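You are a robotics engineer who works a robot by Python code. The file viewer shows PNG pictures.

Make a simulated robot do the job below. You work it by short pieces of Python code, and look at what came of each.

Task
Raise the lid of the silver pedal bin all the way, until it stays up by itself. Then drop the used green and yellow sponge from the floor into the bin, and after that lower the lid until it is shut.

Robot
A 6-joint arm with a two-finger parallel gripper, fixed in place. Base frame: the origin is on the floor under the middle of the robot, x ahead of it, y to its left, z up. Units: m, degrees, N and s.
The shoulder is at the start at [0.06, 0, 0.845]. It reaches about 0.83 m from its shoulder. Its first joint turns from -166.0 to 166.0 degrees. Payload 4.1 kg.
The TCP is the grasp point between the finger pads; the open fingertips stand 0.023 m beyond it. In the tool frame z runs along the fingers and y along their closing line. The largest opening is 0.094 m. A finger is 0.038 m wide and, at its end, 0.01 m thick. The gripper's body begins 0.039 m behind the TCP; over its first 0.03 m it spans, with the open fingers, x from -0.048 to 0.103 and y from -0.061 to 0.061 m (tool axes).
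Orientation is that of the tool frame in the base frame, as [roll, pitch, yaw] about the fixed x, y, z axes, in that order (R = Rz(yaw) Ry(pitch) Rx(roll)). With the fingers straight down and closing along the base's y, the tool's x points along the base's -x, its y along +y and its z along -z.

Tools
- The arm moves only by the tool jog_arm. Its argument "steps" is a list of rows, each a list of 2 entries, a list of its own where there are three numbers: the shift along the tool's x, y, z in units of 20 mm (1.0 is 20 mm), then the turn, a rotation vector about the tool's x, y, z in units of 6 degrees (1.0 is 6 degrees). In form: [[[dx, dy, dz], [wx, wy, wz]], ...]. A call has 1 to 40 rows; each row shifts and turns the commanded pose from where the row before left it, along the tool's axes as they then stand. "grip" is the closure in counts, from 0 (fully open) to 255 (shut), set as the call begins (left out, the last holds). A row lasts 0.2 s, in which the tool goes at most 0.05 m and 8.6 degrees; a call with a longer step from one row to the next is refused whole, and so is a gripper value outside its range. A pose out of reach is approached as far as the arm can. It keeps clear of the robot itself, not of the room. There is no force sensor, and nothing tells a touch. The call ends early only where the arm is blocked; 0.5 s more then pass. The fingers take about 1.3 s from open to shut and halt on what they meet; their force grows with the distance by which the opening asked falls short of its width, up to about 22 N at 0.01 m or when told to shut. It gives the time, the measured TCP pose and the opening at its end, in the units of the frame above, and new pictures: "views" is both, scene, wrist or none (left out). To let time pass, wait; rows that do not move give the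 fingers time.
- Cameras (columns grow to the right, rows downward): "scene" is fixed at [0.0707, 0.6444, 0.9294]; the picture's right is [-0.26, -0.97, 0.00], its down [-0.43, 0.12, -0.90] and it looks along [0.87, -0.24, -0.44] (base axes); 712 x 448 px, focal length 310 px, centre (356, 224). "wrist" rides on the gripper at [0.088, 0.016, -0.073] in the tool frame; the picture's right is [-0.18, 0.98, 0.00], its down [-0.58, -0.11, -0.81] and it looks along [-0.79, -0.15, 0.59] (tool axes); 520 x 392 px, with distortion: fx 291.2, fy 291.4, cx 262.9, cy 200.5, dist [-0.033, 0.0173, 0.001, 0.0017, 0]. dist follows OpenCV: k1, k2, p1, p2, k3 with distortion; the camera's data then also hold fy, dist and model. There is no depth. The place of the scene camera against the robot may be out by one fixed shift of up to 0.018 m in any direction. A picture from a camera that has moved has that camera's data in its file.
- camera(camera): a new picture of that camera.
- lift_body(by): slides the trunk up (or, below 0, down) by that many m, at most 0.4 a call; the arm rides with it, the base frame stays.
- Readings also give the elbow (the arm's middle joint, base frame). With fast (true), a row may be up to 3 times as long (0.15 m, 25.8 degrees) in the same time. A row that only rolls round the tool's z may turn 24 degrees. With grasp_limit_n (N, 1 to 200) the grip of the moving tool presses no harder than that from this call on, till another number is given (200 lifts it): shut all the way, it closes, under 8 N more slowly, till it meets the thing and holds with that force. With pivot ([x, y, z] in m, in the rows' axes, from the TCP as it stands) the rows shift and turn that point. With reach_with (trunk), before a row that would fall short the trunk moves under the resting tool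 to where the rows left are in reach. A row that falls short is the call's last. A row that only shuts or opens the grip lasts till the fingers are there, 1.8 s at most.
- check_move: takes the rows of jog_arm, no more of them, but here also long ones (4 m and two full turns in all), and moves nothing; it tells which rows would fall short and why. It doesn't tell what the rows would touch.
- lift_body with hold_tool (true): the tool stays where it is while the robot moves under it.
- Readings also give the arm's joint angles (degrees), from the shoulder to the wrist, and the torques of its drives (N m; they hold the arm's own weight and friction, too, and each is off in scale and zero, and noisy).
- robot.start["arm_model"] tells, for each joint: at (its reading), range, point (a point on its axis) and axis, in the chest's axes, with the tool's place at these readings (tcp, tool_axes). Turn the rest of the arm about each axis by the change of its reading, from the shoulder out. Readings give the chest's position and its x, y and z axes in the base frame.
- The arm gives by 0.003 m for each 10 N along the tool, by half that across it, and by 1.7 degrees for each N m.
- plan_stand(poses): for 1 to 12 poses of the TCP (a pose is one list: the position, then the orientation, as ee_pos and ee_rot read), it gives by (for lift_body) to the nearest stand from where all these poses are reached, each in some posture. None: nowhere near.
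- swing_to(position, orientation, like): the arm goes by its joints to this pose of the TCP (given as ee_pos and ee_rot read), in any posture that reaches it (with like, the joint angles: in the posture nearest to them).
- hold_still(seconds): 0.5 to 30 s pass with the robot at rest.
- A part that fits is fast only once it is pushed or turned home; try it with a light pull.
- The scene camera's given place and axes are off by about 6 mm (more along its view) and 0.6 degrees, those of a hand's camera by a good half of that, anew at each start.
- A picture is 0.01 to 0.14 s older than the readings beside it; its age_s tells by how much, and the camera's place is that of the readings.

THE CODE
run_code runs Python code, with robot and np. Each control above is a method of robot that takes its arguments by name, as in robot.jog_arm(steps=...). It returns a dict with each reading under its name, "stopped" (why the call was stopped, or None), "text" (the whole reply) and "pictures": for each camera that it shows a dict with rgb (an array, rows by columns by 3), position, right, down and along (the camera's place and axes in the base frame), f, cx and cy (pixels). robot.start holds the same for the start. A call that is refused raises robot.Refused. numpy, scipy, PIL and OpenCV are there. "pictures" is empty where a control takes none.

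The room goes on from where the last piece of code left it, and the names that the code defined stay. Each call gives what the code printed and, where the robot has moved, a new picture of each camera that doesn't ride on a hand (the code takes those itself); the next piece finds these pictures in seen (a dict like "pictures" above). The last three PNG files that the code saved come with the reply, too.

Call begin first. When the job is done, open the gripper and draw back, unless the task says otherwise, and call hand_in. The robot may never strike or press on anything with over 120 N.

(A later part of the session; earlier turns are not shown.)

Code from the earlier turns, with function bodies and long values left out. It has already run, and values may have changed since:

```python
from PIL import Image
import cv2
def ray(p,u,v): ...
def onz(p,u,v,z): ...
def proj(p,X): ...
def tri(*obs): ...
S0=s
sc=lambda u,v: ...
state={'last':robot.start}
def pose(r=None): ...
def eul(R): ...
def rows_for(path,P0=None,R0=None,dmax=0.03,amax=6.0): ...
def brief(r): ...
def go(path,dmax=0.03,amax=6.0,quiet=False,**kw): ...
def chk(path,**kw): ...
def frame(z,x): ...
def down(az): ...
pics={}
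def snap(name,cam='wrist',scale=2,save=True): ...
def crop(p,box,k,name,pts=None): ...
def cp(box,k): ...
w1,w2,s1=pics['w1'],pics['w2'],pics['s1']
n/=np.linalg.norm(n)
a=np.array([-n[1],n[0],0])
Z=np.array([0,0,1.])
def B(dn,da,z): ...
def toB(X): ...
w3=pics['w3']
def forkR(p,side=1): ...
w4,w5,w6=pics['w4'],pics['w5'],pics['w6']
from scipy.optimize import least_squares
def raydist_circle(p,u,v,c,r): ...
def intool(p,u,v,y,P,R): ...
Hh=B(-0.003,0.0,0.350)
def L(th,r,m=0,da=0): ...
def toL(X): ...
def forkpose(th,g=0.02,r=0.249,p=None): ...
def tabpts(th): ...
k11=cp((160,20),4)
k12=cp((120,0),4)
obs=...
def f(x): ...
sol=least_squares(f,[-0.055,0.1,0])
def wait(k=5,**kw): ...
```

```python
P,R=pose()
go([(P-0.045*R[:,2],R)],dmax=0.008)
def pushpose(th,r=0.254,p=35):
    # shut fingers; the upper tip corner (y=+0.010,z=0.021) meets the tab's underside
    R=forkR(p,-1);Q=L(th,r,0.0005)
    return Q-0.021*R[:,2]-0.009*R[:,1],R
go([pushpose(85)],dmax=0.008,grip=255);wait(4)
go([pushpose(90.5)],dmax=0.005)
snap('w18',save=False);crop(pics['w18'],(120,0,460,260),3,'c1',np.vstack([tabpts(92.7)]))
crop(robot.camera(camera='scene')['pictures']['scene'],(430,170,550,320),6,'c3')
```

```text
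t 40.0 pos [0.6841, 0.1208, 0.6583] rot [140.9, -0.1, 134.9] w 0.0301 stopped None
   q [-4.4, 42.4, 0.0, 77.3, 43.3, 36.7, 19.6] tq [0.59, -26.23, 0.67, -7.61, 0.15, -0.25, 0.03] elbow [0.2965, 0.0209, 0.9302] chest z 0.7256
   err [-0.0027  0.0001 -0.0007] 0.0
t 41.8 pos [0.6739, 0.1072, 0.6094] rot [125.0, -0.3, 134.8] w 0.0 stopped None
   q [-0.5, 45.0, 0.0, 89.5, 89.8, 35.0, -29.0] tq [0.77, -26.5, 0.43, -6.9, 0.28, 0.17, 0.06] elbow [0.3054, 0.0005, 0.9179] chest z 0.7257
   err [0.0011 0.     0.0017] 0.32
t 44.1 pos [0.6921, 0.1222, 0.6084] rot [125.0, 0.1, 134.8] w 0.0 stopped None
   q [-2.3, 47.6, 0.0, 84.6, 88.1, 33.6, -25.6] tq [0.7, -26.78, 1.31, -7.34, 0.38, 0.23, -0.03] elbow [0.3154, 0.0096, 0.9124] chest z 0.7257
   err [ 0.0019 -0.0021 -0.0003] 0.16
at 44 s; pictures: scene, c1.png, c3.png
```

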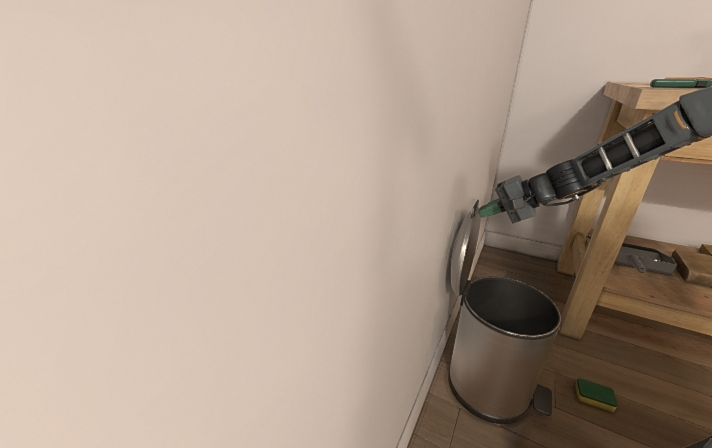

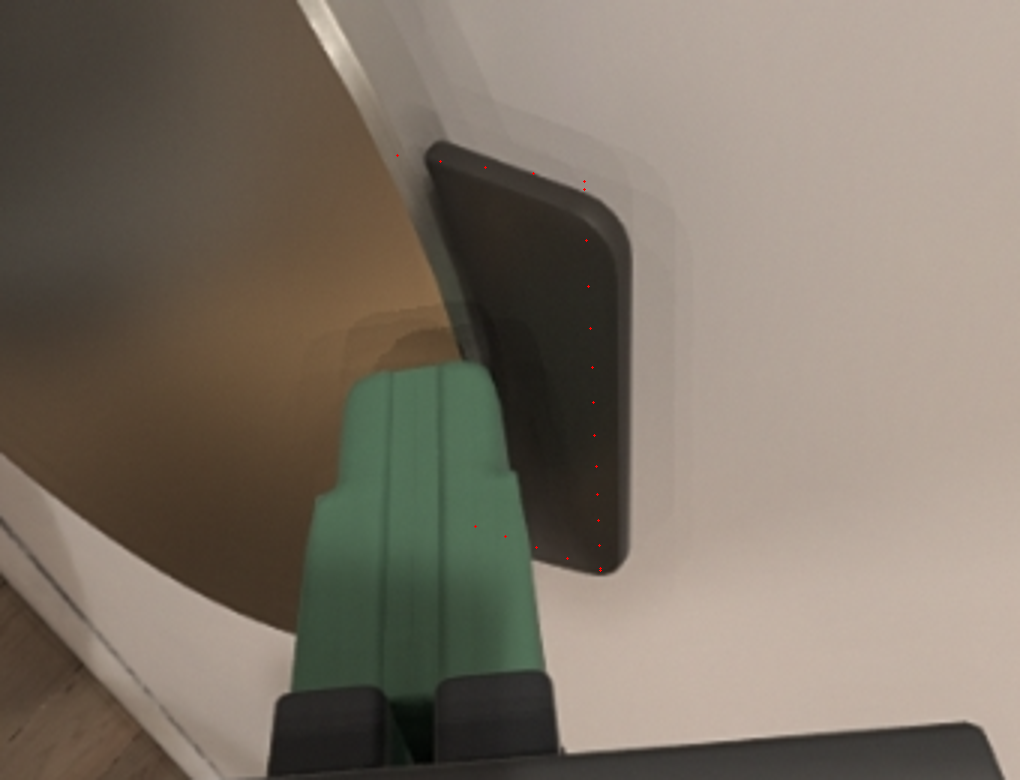

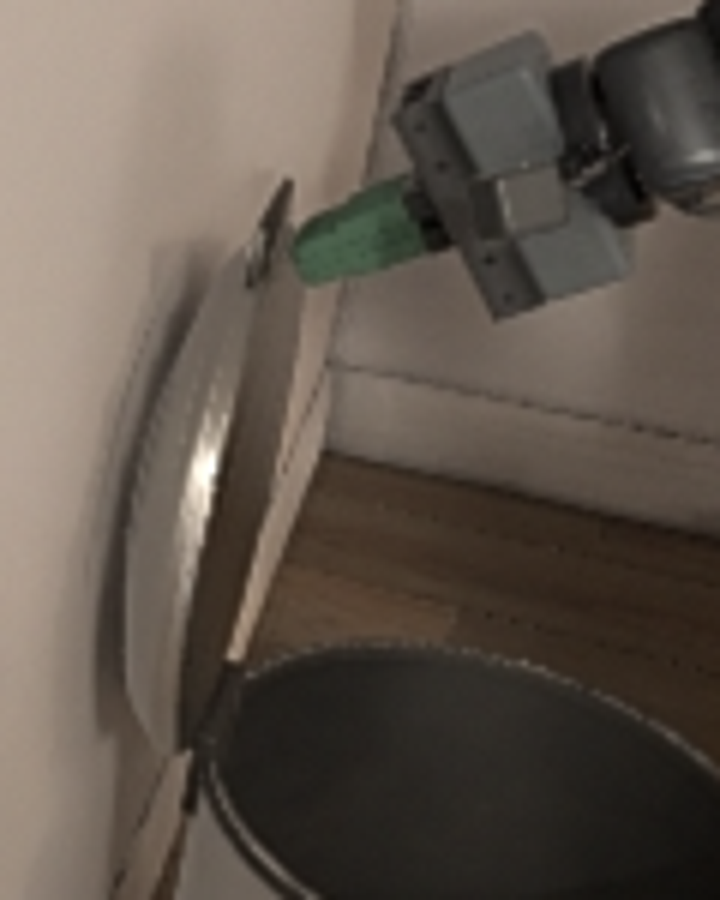

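```python
go([pushpose(90.5,r=0.258)],dmax=0.004)
sA=snap('sA','scene',save=False);wA=snap('wA',save=False)
go([pushpose(94,r=0.258)],dmax=0.002)
sB=snap('sB','scene',save=False);wB=snap('wB',save=False)
go([pushpose(90.5,r=0.258)],dmax=0.004)
sC=snap('sC','scene',save=False);wC=snap('wC',save=False)
def strip(ps,box,k,name,ptsl=None):
    ims=[]
    for i,p in enumerate(ps):
        crop(p,box,k,'tmp',None if ptsl is None else ptsl);ims.append(np.array(Image.open('tmp.png')))
    import os;os.remove('tmp.png')
    Image.fromarray(np.hstack(ims)).save(name+'.png')
strip([sA,sB,sC],(440,180,570,430),4,'c1')
strip([wA,wB,wC],(200,0,380,240),3,'c2',tabpts(92.7))
```

```text
t 44.9 pos [0.6889, 0.1245, 0.6123] rot [125.0, 0.1, 134.3] w 0.0 stopped None
   q [-2.6, 46.8, 0.0, 85.3, 88.6, 33.0, -25.4] tq [0.84, -27.48, 0.87, -6.7, 0.35, 0.1, -0.09] elbow [0.3124, 0.0118, 0.9108] chest z 0.7257
   err [-0.0013  0.0002 -0.0004] 0.39
t 47.1 pos [0.7014, 0.136, 0.6128] rot [124.9, 0.3, 134.8] w 0.0 stopped None
   q [-3.7, 48.9, 0.0, 81.3, 86.0, 32.6, -21.9] tq [1.1, -27.55, 0.82, -6.89, 0.43, 0.16, -0.08] elbow [0.3187, 0.0192, 0.9068] chest z 0.7257
   err [0.     0.0006 0.0008] 0.34
t 48.4 pos [0.6906, 0.1257, 0.6098] rot [125.0, -0.2, 134.7] w 0.0 stopped None
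   q [-2.5, 47.3, 0.0, 84.4, 87.1, 33.6, -24.0] tq [0.93, -27.68, 0.65, -6.89, 0.25, 0.23, 0.05] elbow [0.3129, 0.0098, 0.9105] chest z 0.7257
   err [ 0.0004  0.0014 -0.0029] 0.2
at 48 s; pictures: scene, c1.png, c2.png
```

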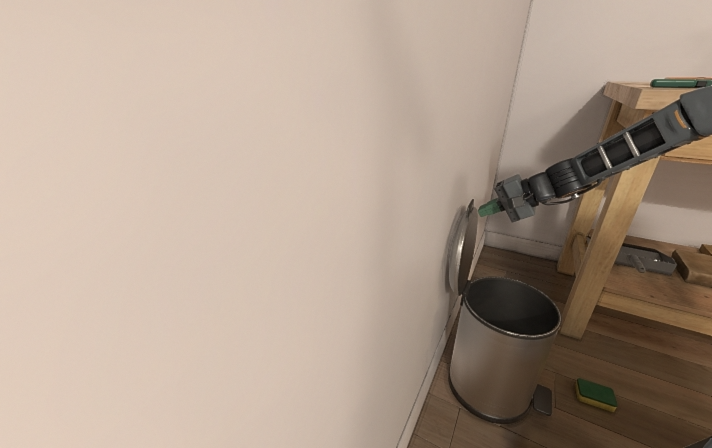

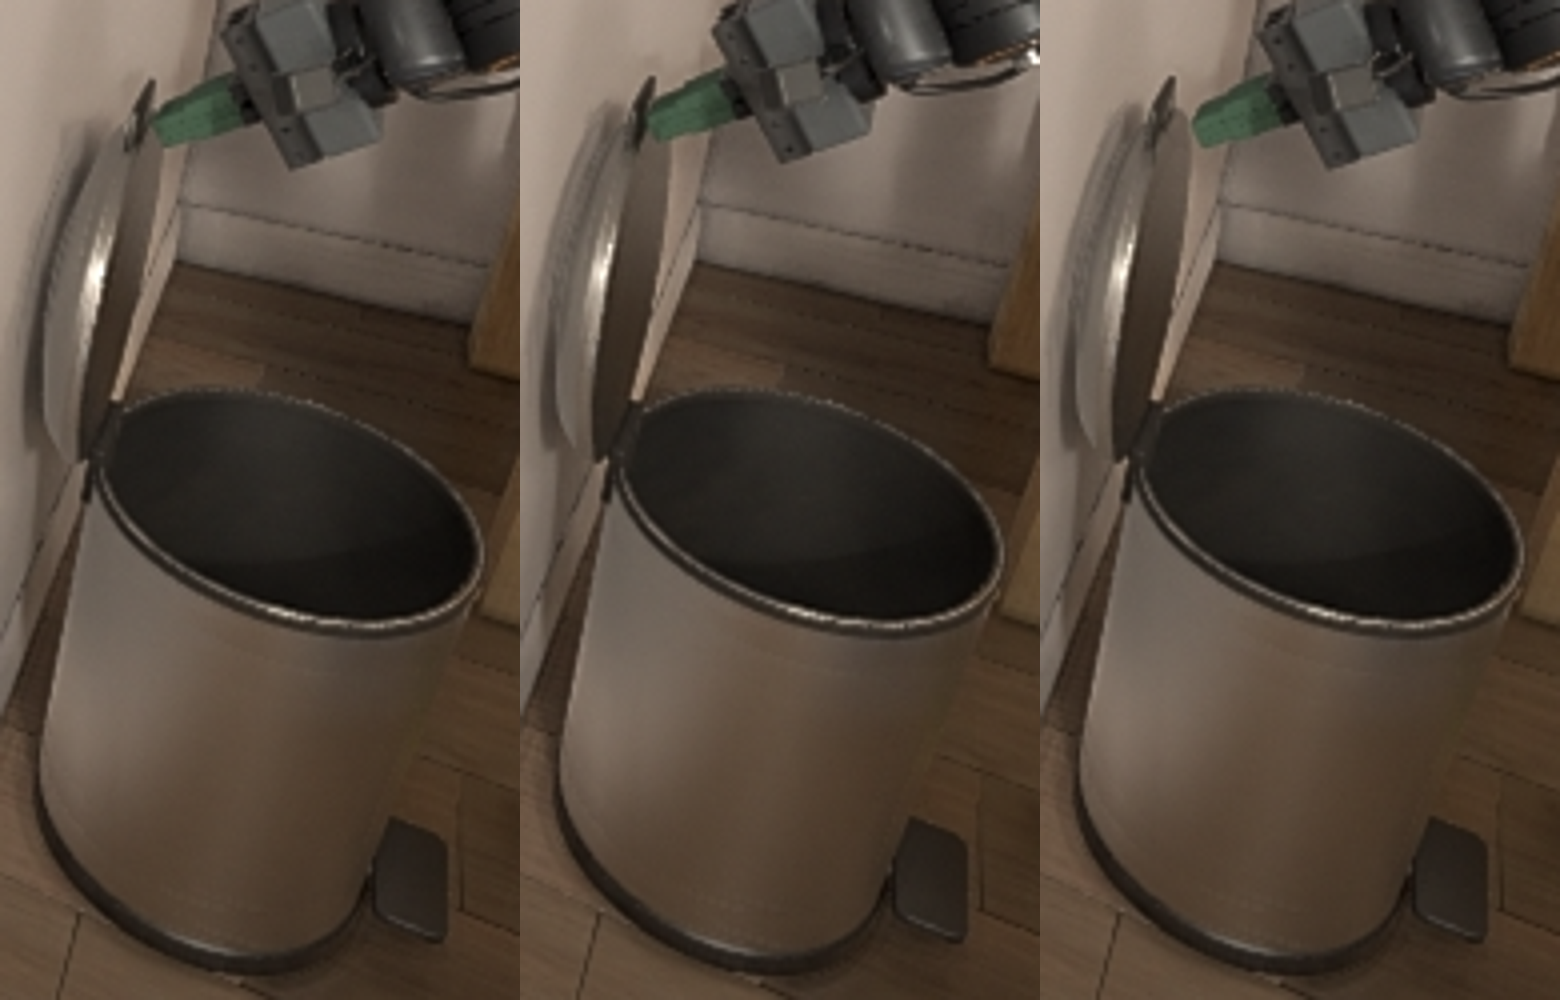

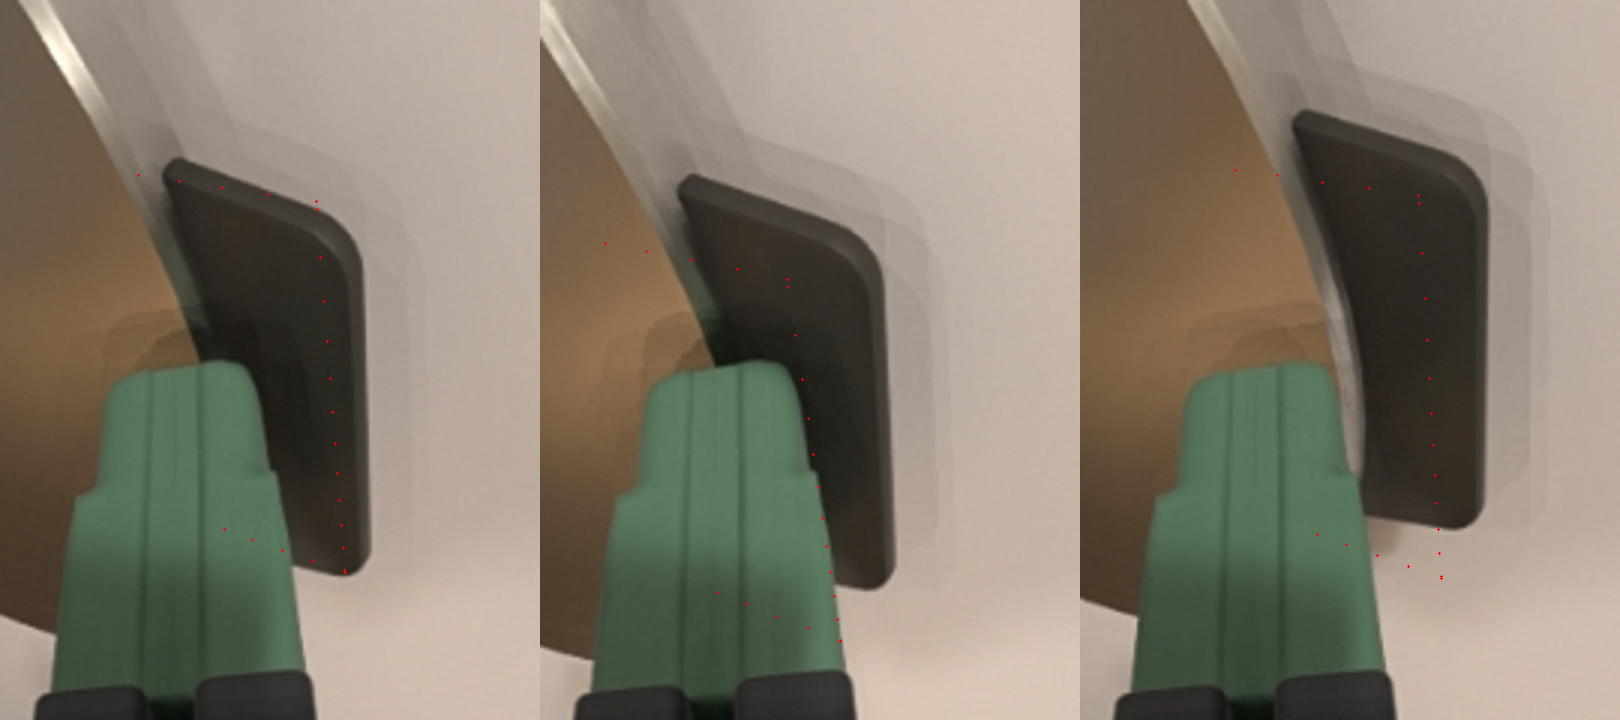

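```python
def shift(p,q,box):
    g=lambda p:cv2.cvtColor(p['rgb'],cv2.COLOR_RGB2GRAY).astype(np.float32)
    A=g(p)[box[1]:box[3],box[0]:box[2]];Bq=g(q)
    M=np.array([[1,0,box[0]],[0,1,box[1]]],np.float32)
    cc,M=cv2.findTransformECC(A,Bq,M,cv2.MOTION_TRANSLATION,(3,100,1e-6),None,3)
    return (M[:,2]-box[:2]).round(2)
for nm,q in (('B',sB),('C',sC)):
    print(nm,'rim',shift(sA,q,(490,318,556,342)),'rimfar',shift(sA,q,(535,295,563,335)),'pedal',shift(sA,q,(530,382,555,418)),'leg',shift(sA,q,(570,280,620,340)))
print('vs start',shift(S0,sC,(530,382,555,418)),shift(S0,sC,(450,380,520,426)))
kk=cp((200,0),3)
def ona(p,u,v,da):
    o,d=ray(p,u,v);return o+d*((Hh+da*a-o)@a)/(d@a)
for p,q1,q2 in ((wA,(173,165),(350,573)),(wB,(688-540,182),(875-540,588)),(wC,(1302-1080,117),(1462-1080,527))):
    print(toL(ona(p,*kk(*q1),-0.031)),toL(ona(p,*kk(*q2),0.041)))
```

```text
B rim [-0.02 -0.01] rimfar [ 0.01 -0.18] pedal [0.03 0.05] leg [0.05 0.02]
C rim [-0.01 -0.  ] rimfar [ 0.01 -0.16] pedal [0.05 0.05] leg [0.05 0.  ]
vs start [ 0.2  -0.44] [-0.17 -0.17]
[94.0651  0.2402 -0.031 ] [93.0764  0.2645  0.041 ]
[96.8635  0.24   -0.031 ] [95.8622  0.2642  0.041 ]
[96.6928  0.2389 -0.031 ] [95.7083  0.2623  0.041 ]
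at 48 s; pictures: none, as the robot has not moved
```

```python
go([pushpose(93,r=0.257)],dmax=0.003,quiet=True)
go([pushpose(95.5,r=0.257)],dmax=0.0015)
sB=snap('sB','scene',save=False);wB=snap('wB',save=False)
go([pushpose(92.5,r=0.257)],dmax=0.003)
sD=snap('sD','scene',save=False);wD=snap('wD',save=False)
for nm,q in (('B',sB),('D',sD)):
    print(nm,'rim',shift(sC,q,(490,318,556,342)),'rimfar',shift(sC,q,(535,295,563,335)),'pedal',shift(sC,q,(530,382,555,418)),'lid',shift(sC,q,(452,222,476,262)))
strip([sC,sB,sD],(440,180,570,430),4,'c1')
strip([wC,wB,wD],(200,0,380,240),3,'c2',tabpts(96))
```

```text
t 51.4 pos [0.703, 0.139, 0.6128] rot [124.9, 0.1, 134.7] w 0.0 stopped None
   q [-4.0, 49.4, 0.0, 80.5, 85.7, 32.4, -21.3] tq [-2.21, -25.82, 0.53, -8.83, 0.51, 0.21, 0.01] elbow [0.3221, 0.0197, 0.8997] chest z 0.7257
   err [-0.0031 -0.0011  0.0024] 0.14
t 52.5 pos [0.6995, 0.1332, 0.6104] rot [124.9, 0.1, 134.7] w 0.0 stopped None
   q [-3.3, 48.7, 0.0, 82.1, 86.8, 32.8, -23.0] tq [1.23, -27.74, 0.44, -7.16, 0.27, 0.28, 0.01] elbow [0.3188, 0.0181, 0.9056] chest z 0.7257
   err [ 0.0029  0.0026 -0.001 ] 0.14
B rim [-0.04 -0.02] rimfar [-0.02 -0.18] pedal [0.15 0.2 ] lid [-0.05  0.01]
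D rim [-0.03 -0.02] rimfar [-0.01 -0.17] pedal [-0.02  0.09] lid [-0.03  0.05]
at 53 s; pictures: scene, c1.png, c2.png
```

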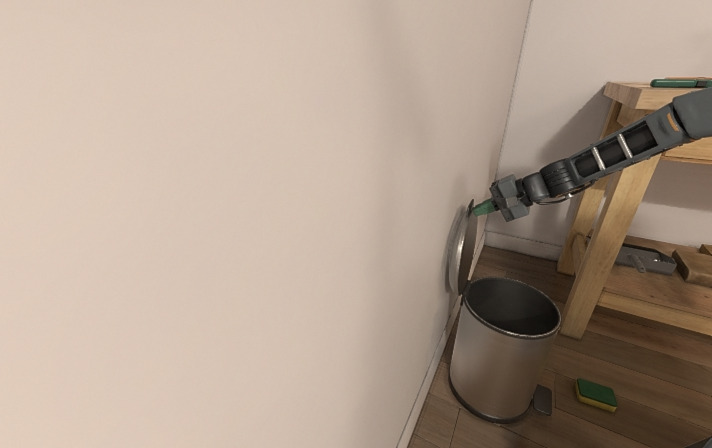

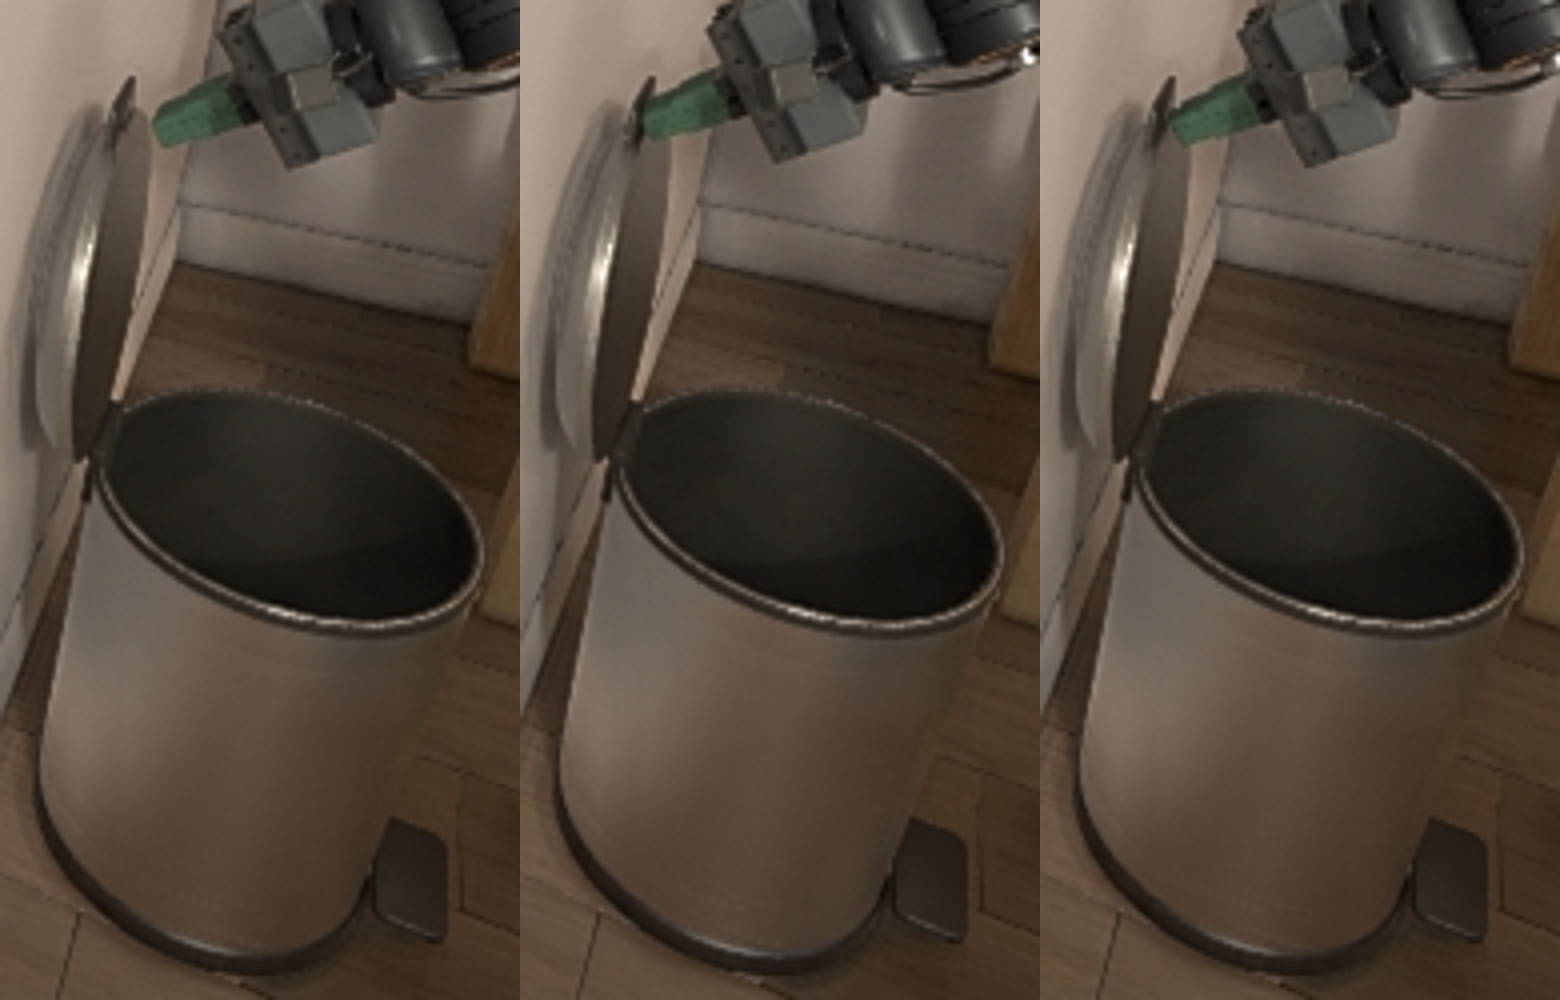

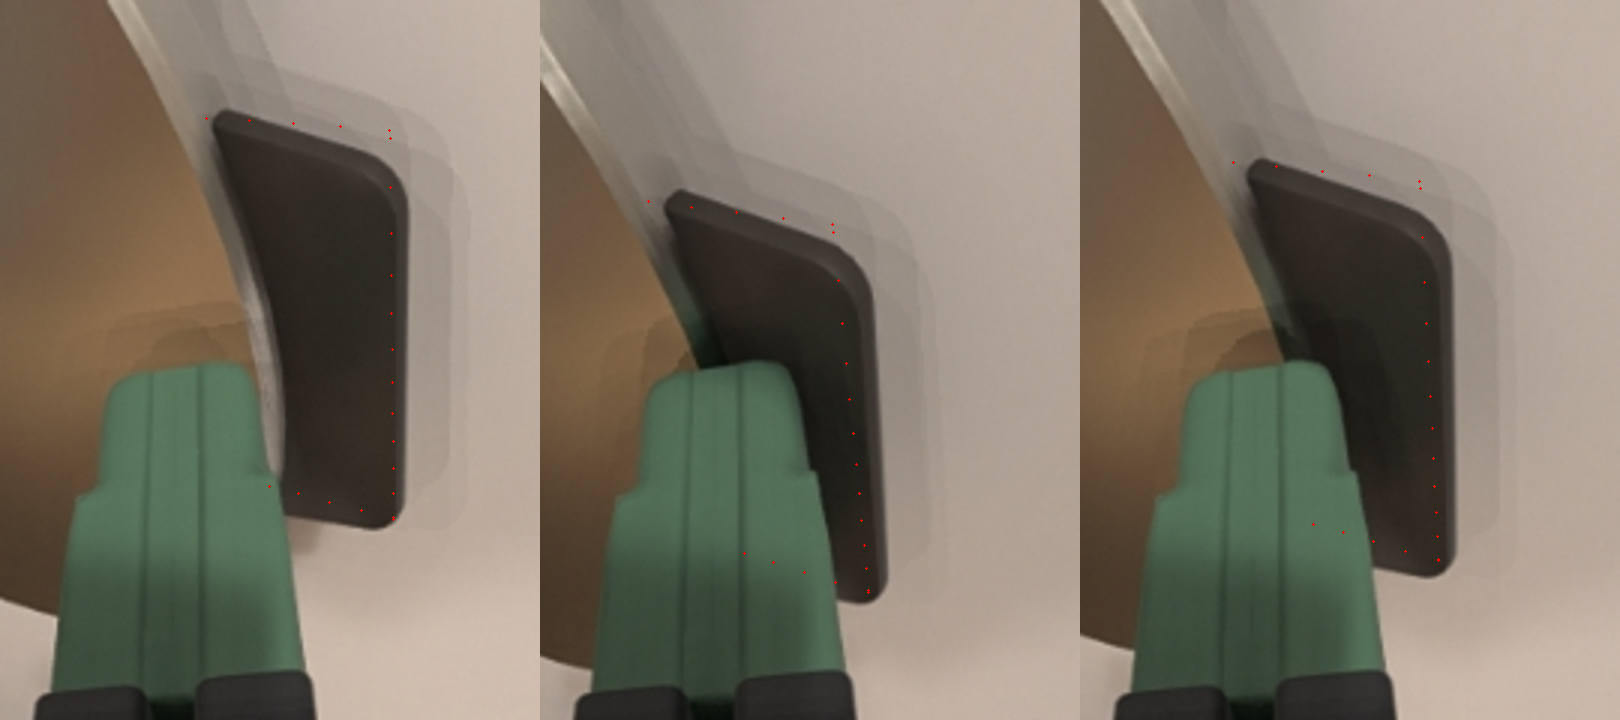

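```python
P,R=pose()
go([(P+0.06*n+0.02*Z,R)],dmax=0.015,quiet=True)
path=[(B(0.25,0.03,0.60),forkR(60,-1)),(np.array([0.44,-0.19,0.48]),down(-45))]
chk(path);go(path,grip=0)
r=robot.lift_body(by=-0.15);state['last']=r;brief(r)
path=[(np.array([0.42,-0.18,0.22]),down(-45))]
chk(path);go(path)
snap('w20')
print(onz(w1,258/2,80/2,0.028),onz(w1,335/2,98/2,0.028),onz(w1,331/2,142/2,0.028),onz(w1,260/2,126/2,0.028))
```

```text
every row is in reach
t 57.3 pos [0.4402, -0.1904, 0.4812] rot [-179.9, -0.1, 135.3] w 0.094 stopped None
   q [26.6, 41.2, 0.0, 110.1, -0.1, 28.8, 18.1] tq [0.75, -22.78, 0.43, -4.15, -0.19, -0.05, 0.07] elbow [0.2681, -0.1045, 0.9361] chest z 0.7257
   err [ 0.0002 -0.0004  0.0012] 0.33
t 59.7 pos [0.4412, -0.1909, 0.3312] rot [-179.9, -0.1, 135.3] w 0.094 stopped None
   q [26.6, 41.1, 0.0, 110.2, -0.1, 28.9, 18.1] tq [1.07, -21.18, 0.83, -4.34, -0.2, -0.2, -0.01] elbow [0.2686, -0.1017, 0.7864] chest z 0.5755
every row is in reach
t 60.9 pos [0.4188, -0.1783, 0.2207] rot [-179.8, -0.1, 134.8] w 0.094 stopped None
   q [26.5, 56.9, 0.0, 108.5, -0.2, 14.7, 18.8] tq [1.47, -23.69, 0.9, -2.7, -0.15, -0.16, 0.01] elbow [0.3104, -0.1244, 0.7168] chest z 0.5755
   err [-0.0012  0.0017  0.0007] 0.3
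[ 0.4399 -0.2595  0.028 ] [ 0.4994 -0.1879  0.028 ] [ 0.5438 -0.2319  0.028 ] [ 0.485  -0.3018  0.028 ]
at 61 s; pictures: scene, w20.png
```

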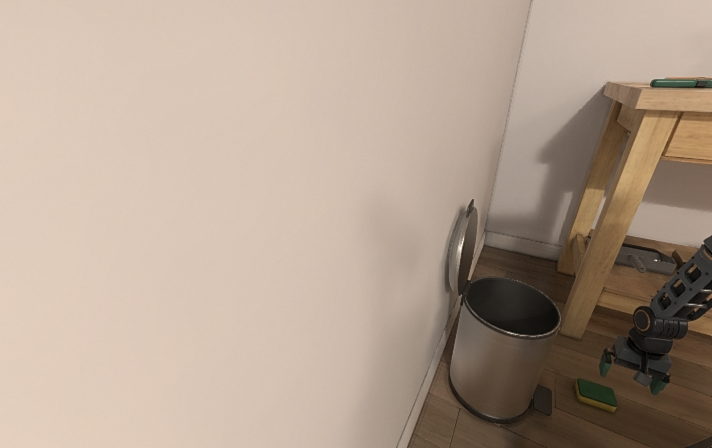

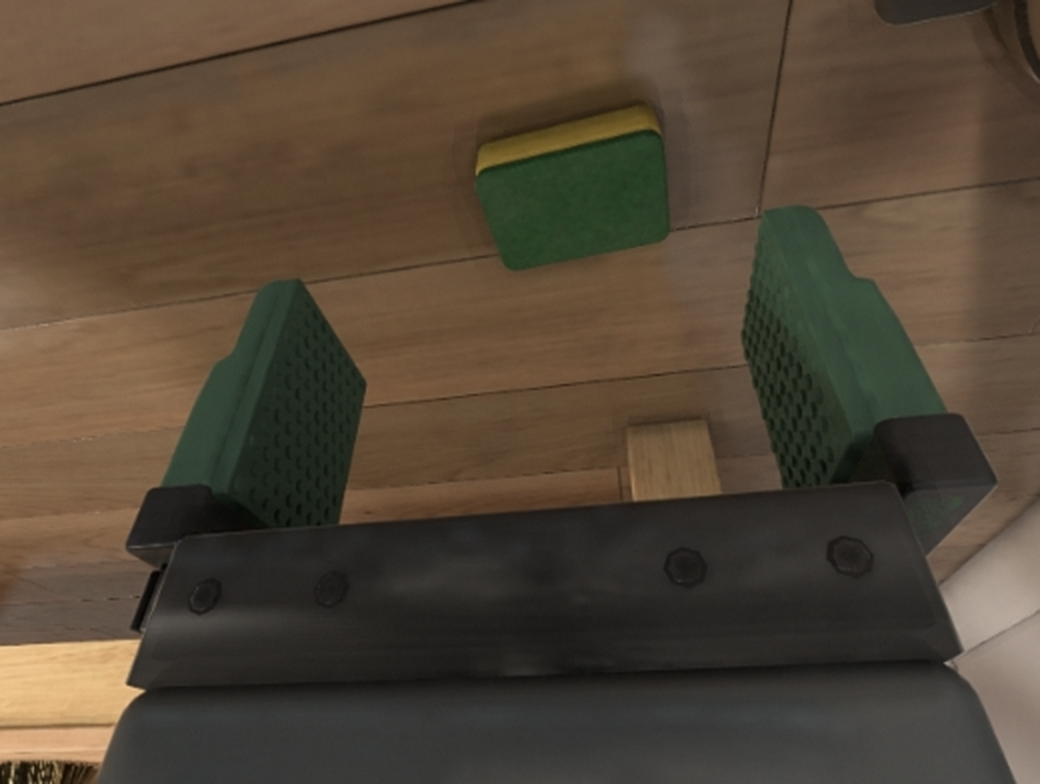

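```python
w20=pics['w20']
C=[onz(w20,u/2-.25,v/2-.25,0.028) for u,v in [(473,173),(663,127),(671,238),(507,272)]]
print(np.array(C),np.mean(C,0))
c=np.mean(C,0);d=np.array([np.cos(np.radians(50)),np.sin(np.radians(50)),0])
path=[(np.array([c[0],c[1],0.15])-0.03*d,down(50))]
chk(path+[(np.array([c[0],c[1],0.026]),down(50))]);go(path)
snap('w21')
```

```text
[[ 0.4395 -0.2575  0.028 ]
 [ 0.5011 -0.1865  0.028 ]
 [ 0.5506 -0.2301  0.028 ]
 [ 0.4887 -0.3023  0.028 ]] [ 0.495  -0.2441  0.028 ]
every row is in reach
t 64.4 pos [0.4768, -0.2685, 0.1495] rot [-179.6, 0.5, -129.8] w 0.094 stopped None
   q [32.9, 76.7, 0.0, 76.8, 1.0, 26.1, -83.9] tq [0.95, -27.85, 1.17, -3.78, -0.17, -0.16, -0.04] elbow [0.3212, -0.1702, 0.6111] chest z 0.5754
   err [ 0.0011 -0.0014 -0.0005] 0.67
at 64 s; pictures: scene, w21.png
```

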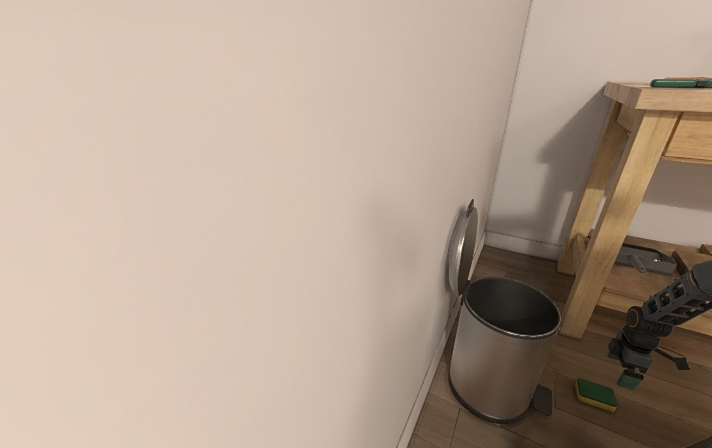

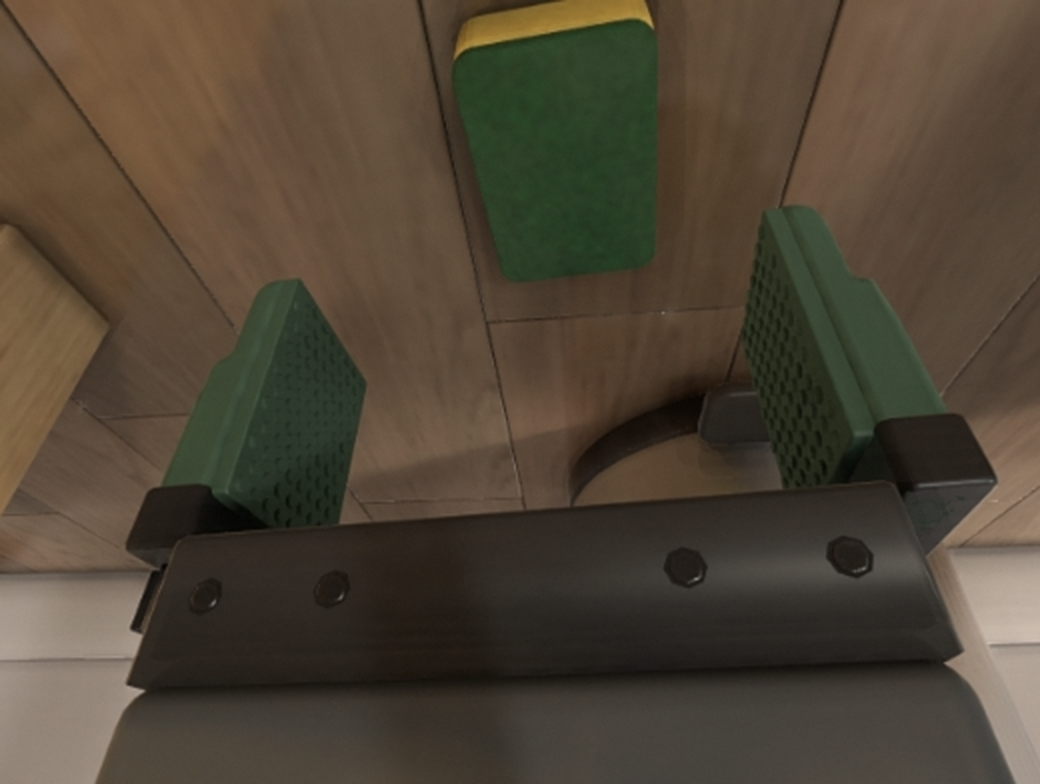

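```python
w21=pics['w21']
C2=[]
for q0,q1 in [((473,173),(657,15)),((663,127),(655,266)),((671,238),(507,285)),((507,272),(450,52))]:
    X,e=tri((w20,q0[0]/2-.25,q0[1]/2-.25),(w21,q1[0]/2-.25,q1[1]/2-.25));C2.append(X);print(X,e,onz(w21,q1[0]/2-.25,q1[1]/2-.25,0.028))
c=np.mean(C2,0);dd=C2[1]-C2[0]+C2[2]-C2[3];az=np.degrees(np.arctan2(dd[1],dd[0]));print(c,az)
go([(np.array([c[0],c[1],0.07]),down(49.5))],dmax=0.015)
snap('w22')
```

```text
[ 0.4376 -0.2541  0.0338] [0.0004, 0.0004] [ 0.4381 -0.252   0.028 ]
[ 0.4976 -0.1842  0.0355] [0.0002, 0.0002] [ 0.5015 -0.1783  0.028 ]
[ 0.5434 -0.2253  0.0378] [0.0004, 0.0004] [ 0.5503 -0.22    0.028 ]
[ 0.4828 -0.2947  0.0377] [0.0013, 0.0013] [ 0.4854 -0.2931  0.028 ]
[ 0.4904 -0.2396  0.0362] 49.10222532167535
t 66.1 pos [0.4903, -0.2384, 0.0695] rot [-179.9, -0.2, -130.5] w 0.094 stopped None
   q [29.0, 91.0, 0.0, 63.0, -0.5, 26.1, -78.0] tq [0.72, -27.71, 0.63, -3.55, -0.06, -0.17, -0.02] elbow [0.3338, -0.15, 0.5349] chest z 0.5755
   err [-0.0001  0.0012 -0.0005] 0.22
at 66 s; pictures: scene, w22.png
```

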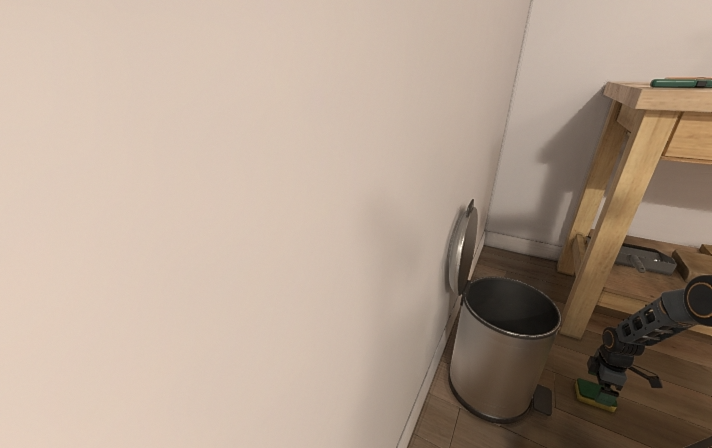

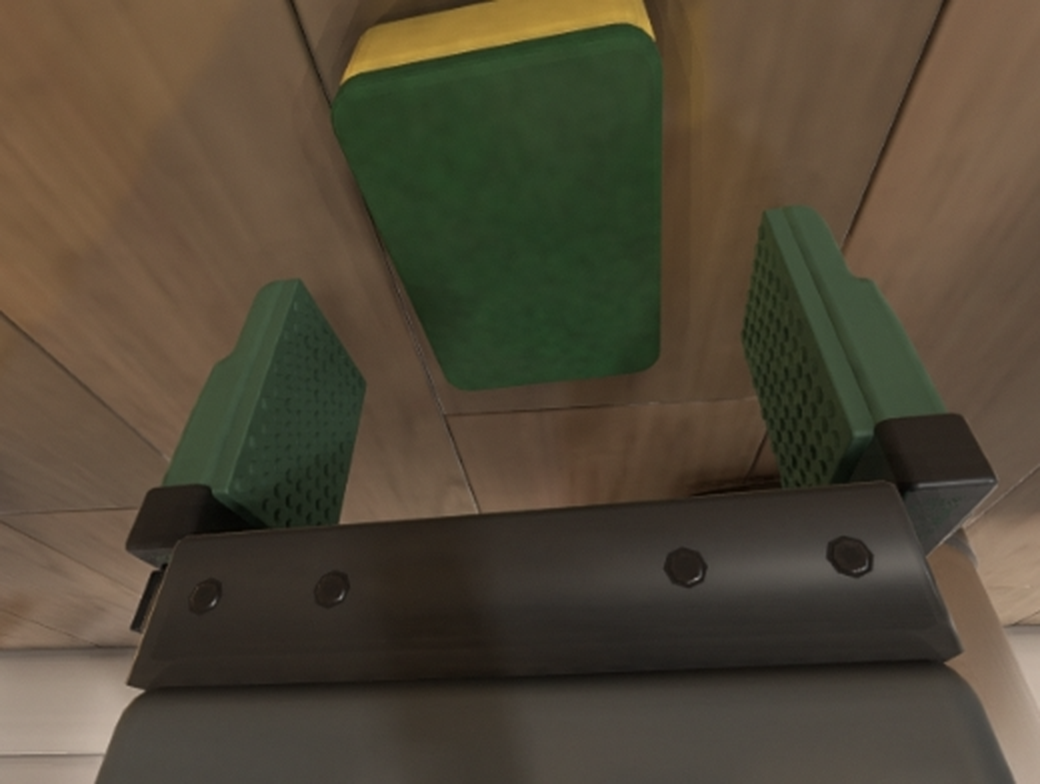

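```python
go([(np.array([c[0]-0.001,c[1]-0.002,0.030]),down(49.3))],dmax=0.008)
brief(wait(8,grip=255,grasp_limit_n=10))
snap('w23')
P,R=pose()
go([(P+0.08*Z,R)],dmax=0.015)
snap('w24')
```

```text
t 67.5 pos [0.4903, -0.2428, 0.0296] rot [180.0, -0.3, -131.0] w 0.094 stopped None
   q [29.4, 99.6, 0.0, 52.1, -0.5, 28.3, -78.0] tq [0.98, -27.24, 0.47, -3.87, -0.12, -0.2, -0.09] elbow [0.324, -0.1465, 0.4869] chest z 0.5754
   err [ 0.0009 -0.0012 -0.0004] 0.42
t 71.8 pos [0.4883, -0.2421, 0.0312] rot [180.0, 0.1, -131.0] w 0.0473 stopped None
   q [29.5, 99.4, 0.0, 52.5, 0.0, 28.2, -78.4] tq [0.68, -27.38, 0.7, -3.64, -0.15, -0.18, 0.04] elbow [0.3222, -0.1491, 0.4869] chest z 0.5754
t 73.4 pos [0.4882, -0.2441, 0.1108] rot [180.0, 0.0, -131.0] w 0.046 stopped None
   q [29.7, 83.4, 0.0, 70.9, -0.1, 25.8, -78.6] tq [1.0, -27.01, 0.78, -4.25, -0.23, -0.03, -0.04] elbow [0.3358, -0.158, 0.5736] chest z 0.5754
   err [-0.0001 -0.002  -0.0004] 0.1
at 73 s; pictures: scene, w23.png, w24.png
```

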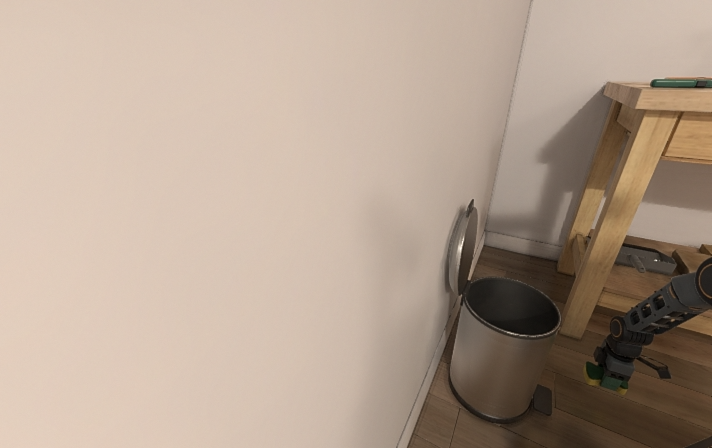

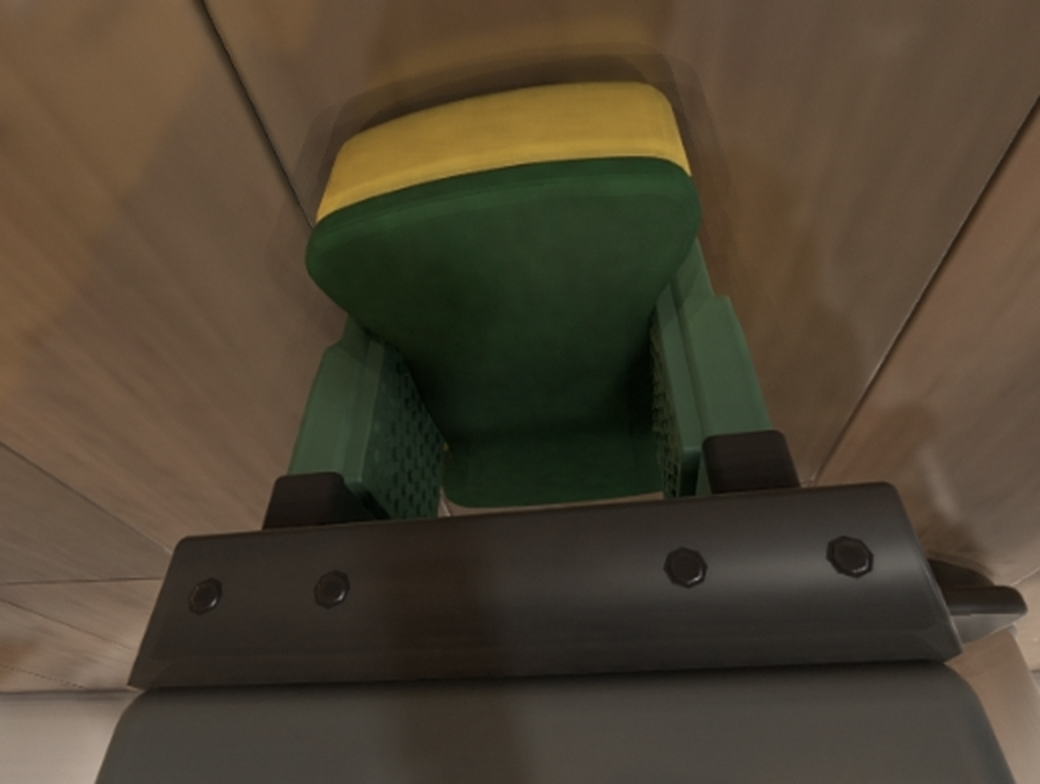

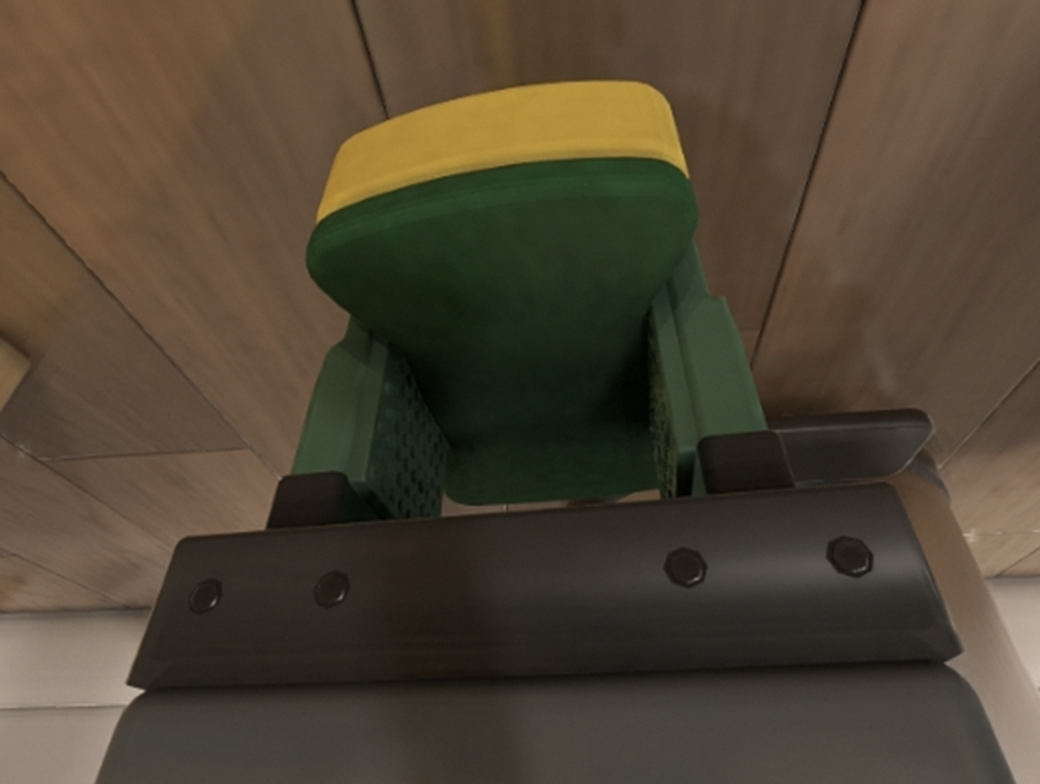

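```python
P,R=pose()
go([(np.array([P[0],P[1],0.31]),R)],dmax=0.025)
r=robot.lift_body(by=0.15);state['last']=r;brief(r)
path=[(B(0.122,0.002,0.45),down(44.7))]
chk(path+[(B(0.122,0.002,0.35),down(44.7))]);go(path,dmax=0.025)
snap('w25')
```

```text
t 75.4 pos [0.4911, -0.2425, 0.3107] rot [180.0, 0.0, -131.0] w 0.046 stopped None
   q [29.5, 51.9, 0.0, 92.3, -0.1, 36.0, -78.4] tq [0.96, -25.14, 0.75, -5.31, -0.13, 0.01, -0.01] elbow [0.2927, -0.1338, 0.7401] chest z 0.5754
   err [0.0029 0.0016 0.0007] 0.0
t 77.8 pos [0.49, -0.2433, 0.4595] rot [180.0, 0.0, -131.0] w 0.046 stopped None
   q [29.5, 51.8, 0.0, 92.3, -0.1, 36.0, -78.4] tq [0.92, -25.82, 1.09, -4.92, -0.19, -0.06, 0.05] elbow [0.2931, -0.1337, 0.8884] chest z 0.7227
every row is in reach
t 80.9 pos [0.6175, 0.0486, 0.4513] rot [179.6, 0.0, -135.3] w 0.046 stopped None
   q [-4.9, 62.2, 0.0, 72.1, 0.4, 45.9, -40.1] tq [0.73, -29.22, 0.93, -6.26, -0.04, -0.11, -0.03] elbow [0.3529, 0.0238, 0.8359] chest z 0.7228
   err [ 0.0008 -0.0002  0.0013] 0.4
at 81 s; pictures: scene, w25.png
```

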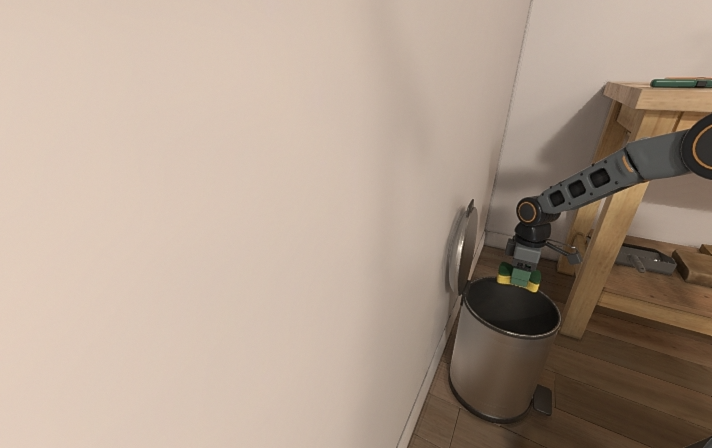

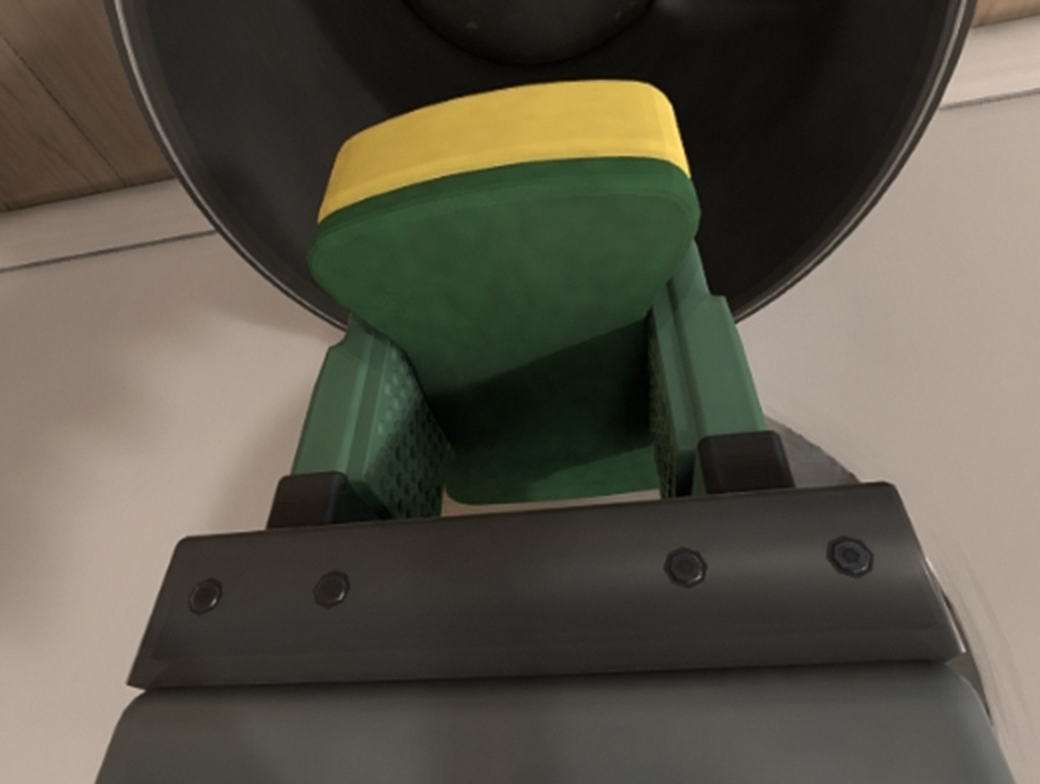

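```python
go([(B(0.12,0.002,0.345),down(44.7))],dmax=0.015)
brief(wait(8,grip=0))
snap('w26')
path=[(B(0.13,0.002,0.48),down(44.7)),(B(0.15,0.002,0.52),frame(-Z+0.45*n,n))]
chk(path);go(path,dmax=0.02)
snap('w27')
```

```text
t 82.8 pos [0.6173, 0.0489, 0.3432] rot [180.0, 0.2, -135.3] w 0.046 stopped None
   q [-5.0, 77.9, 0.0, 61.6, 0.2, 40.3, -39.9] tq [1.24, -29.79, 0.91, -5.34, -0.05, -0.15, -0.07] elbow [0.3731, 0.0255, 0.753] chest z 0.7228
   err [-0.0008 -0.0013 -0.0018] 0.2
t 85.4 pos [0.6176, 0.0494, 0.3435] rot [-179.7, -0.1, -135.3] w 0.094 stopped None
   q [-5.2, 78.0, 0.0, 61.4, -0.4, 40.6, -39.2] tq [0.44, -29.38, 0.64, -5.59, -0.15, -0.14, -0.05] elbow [0.3689, 0.0292, 0.7552] chest z 0.7228
every row is in reach
t 88.3 pos [0.5959, 0.0296, 0.5217] rot [179.9, -24.4, -135.3] w 0.094 stopped None
   q [-7.8, 62.2, 0.0, 61.1, -14.6, 77.2, -31.0] tq [0.46, -28.41, 0.89, -6.45, -0.4, 0.26, 0.0] elbow [0.3479, 0.0392, 0.8337] chest z 0.7227
   err [-0.0008  0.0005  0.0017] 0.2
at 88 s; pictures: scene, w26.png, w27.png
```

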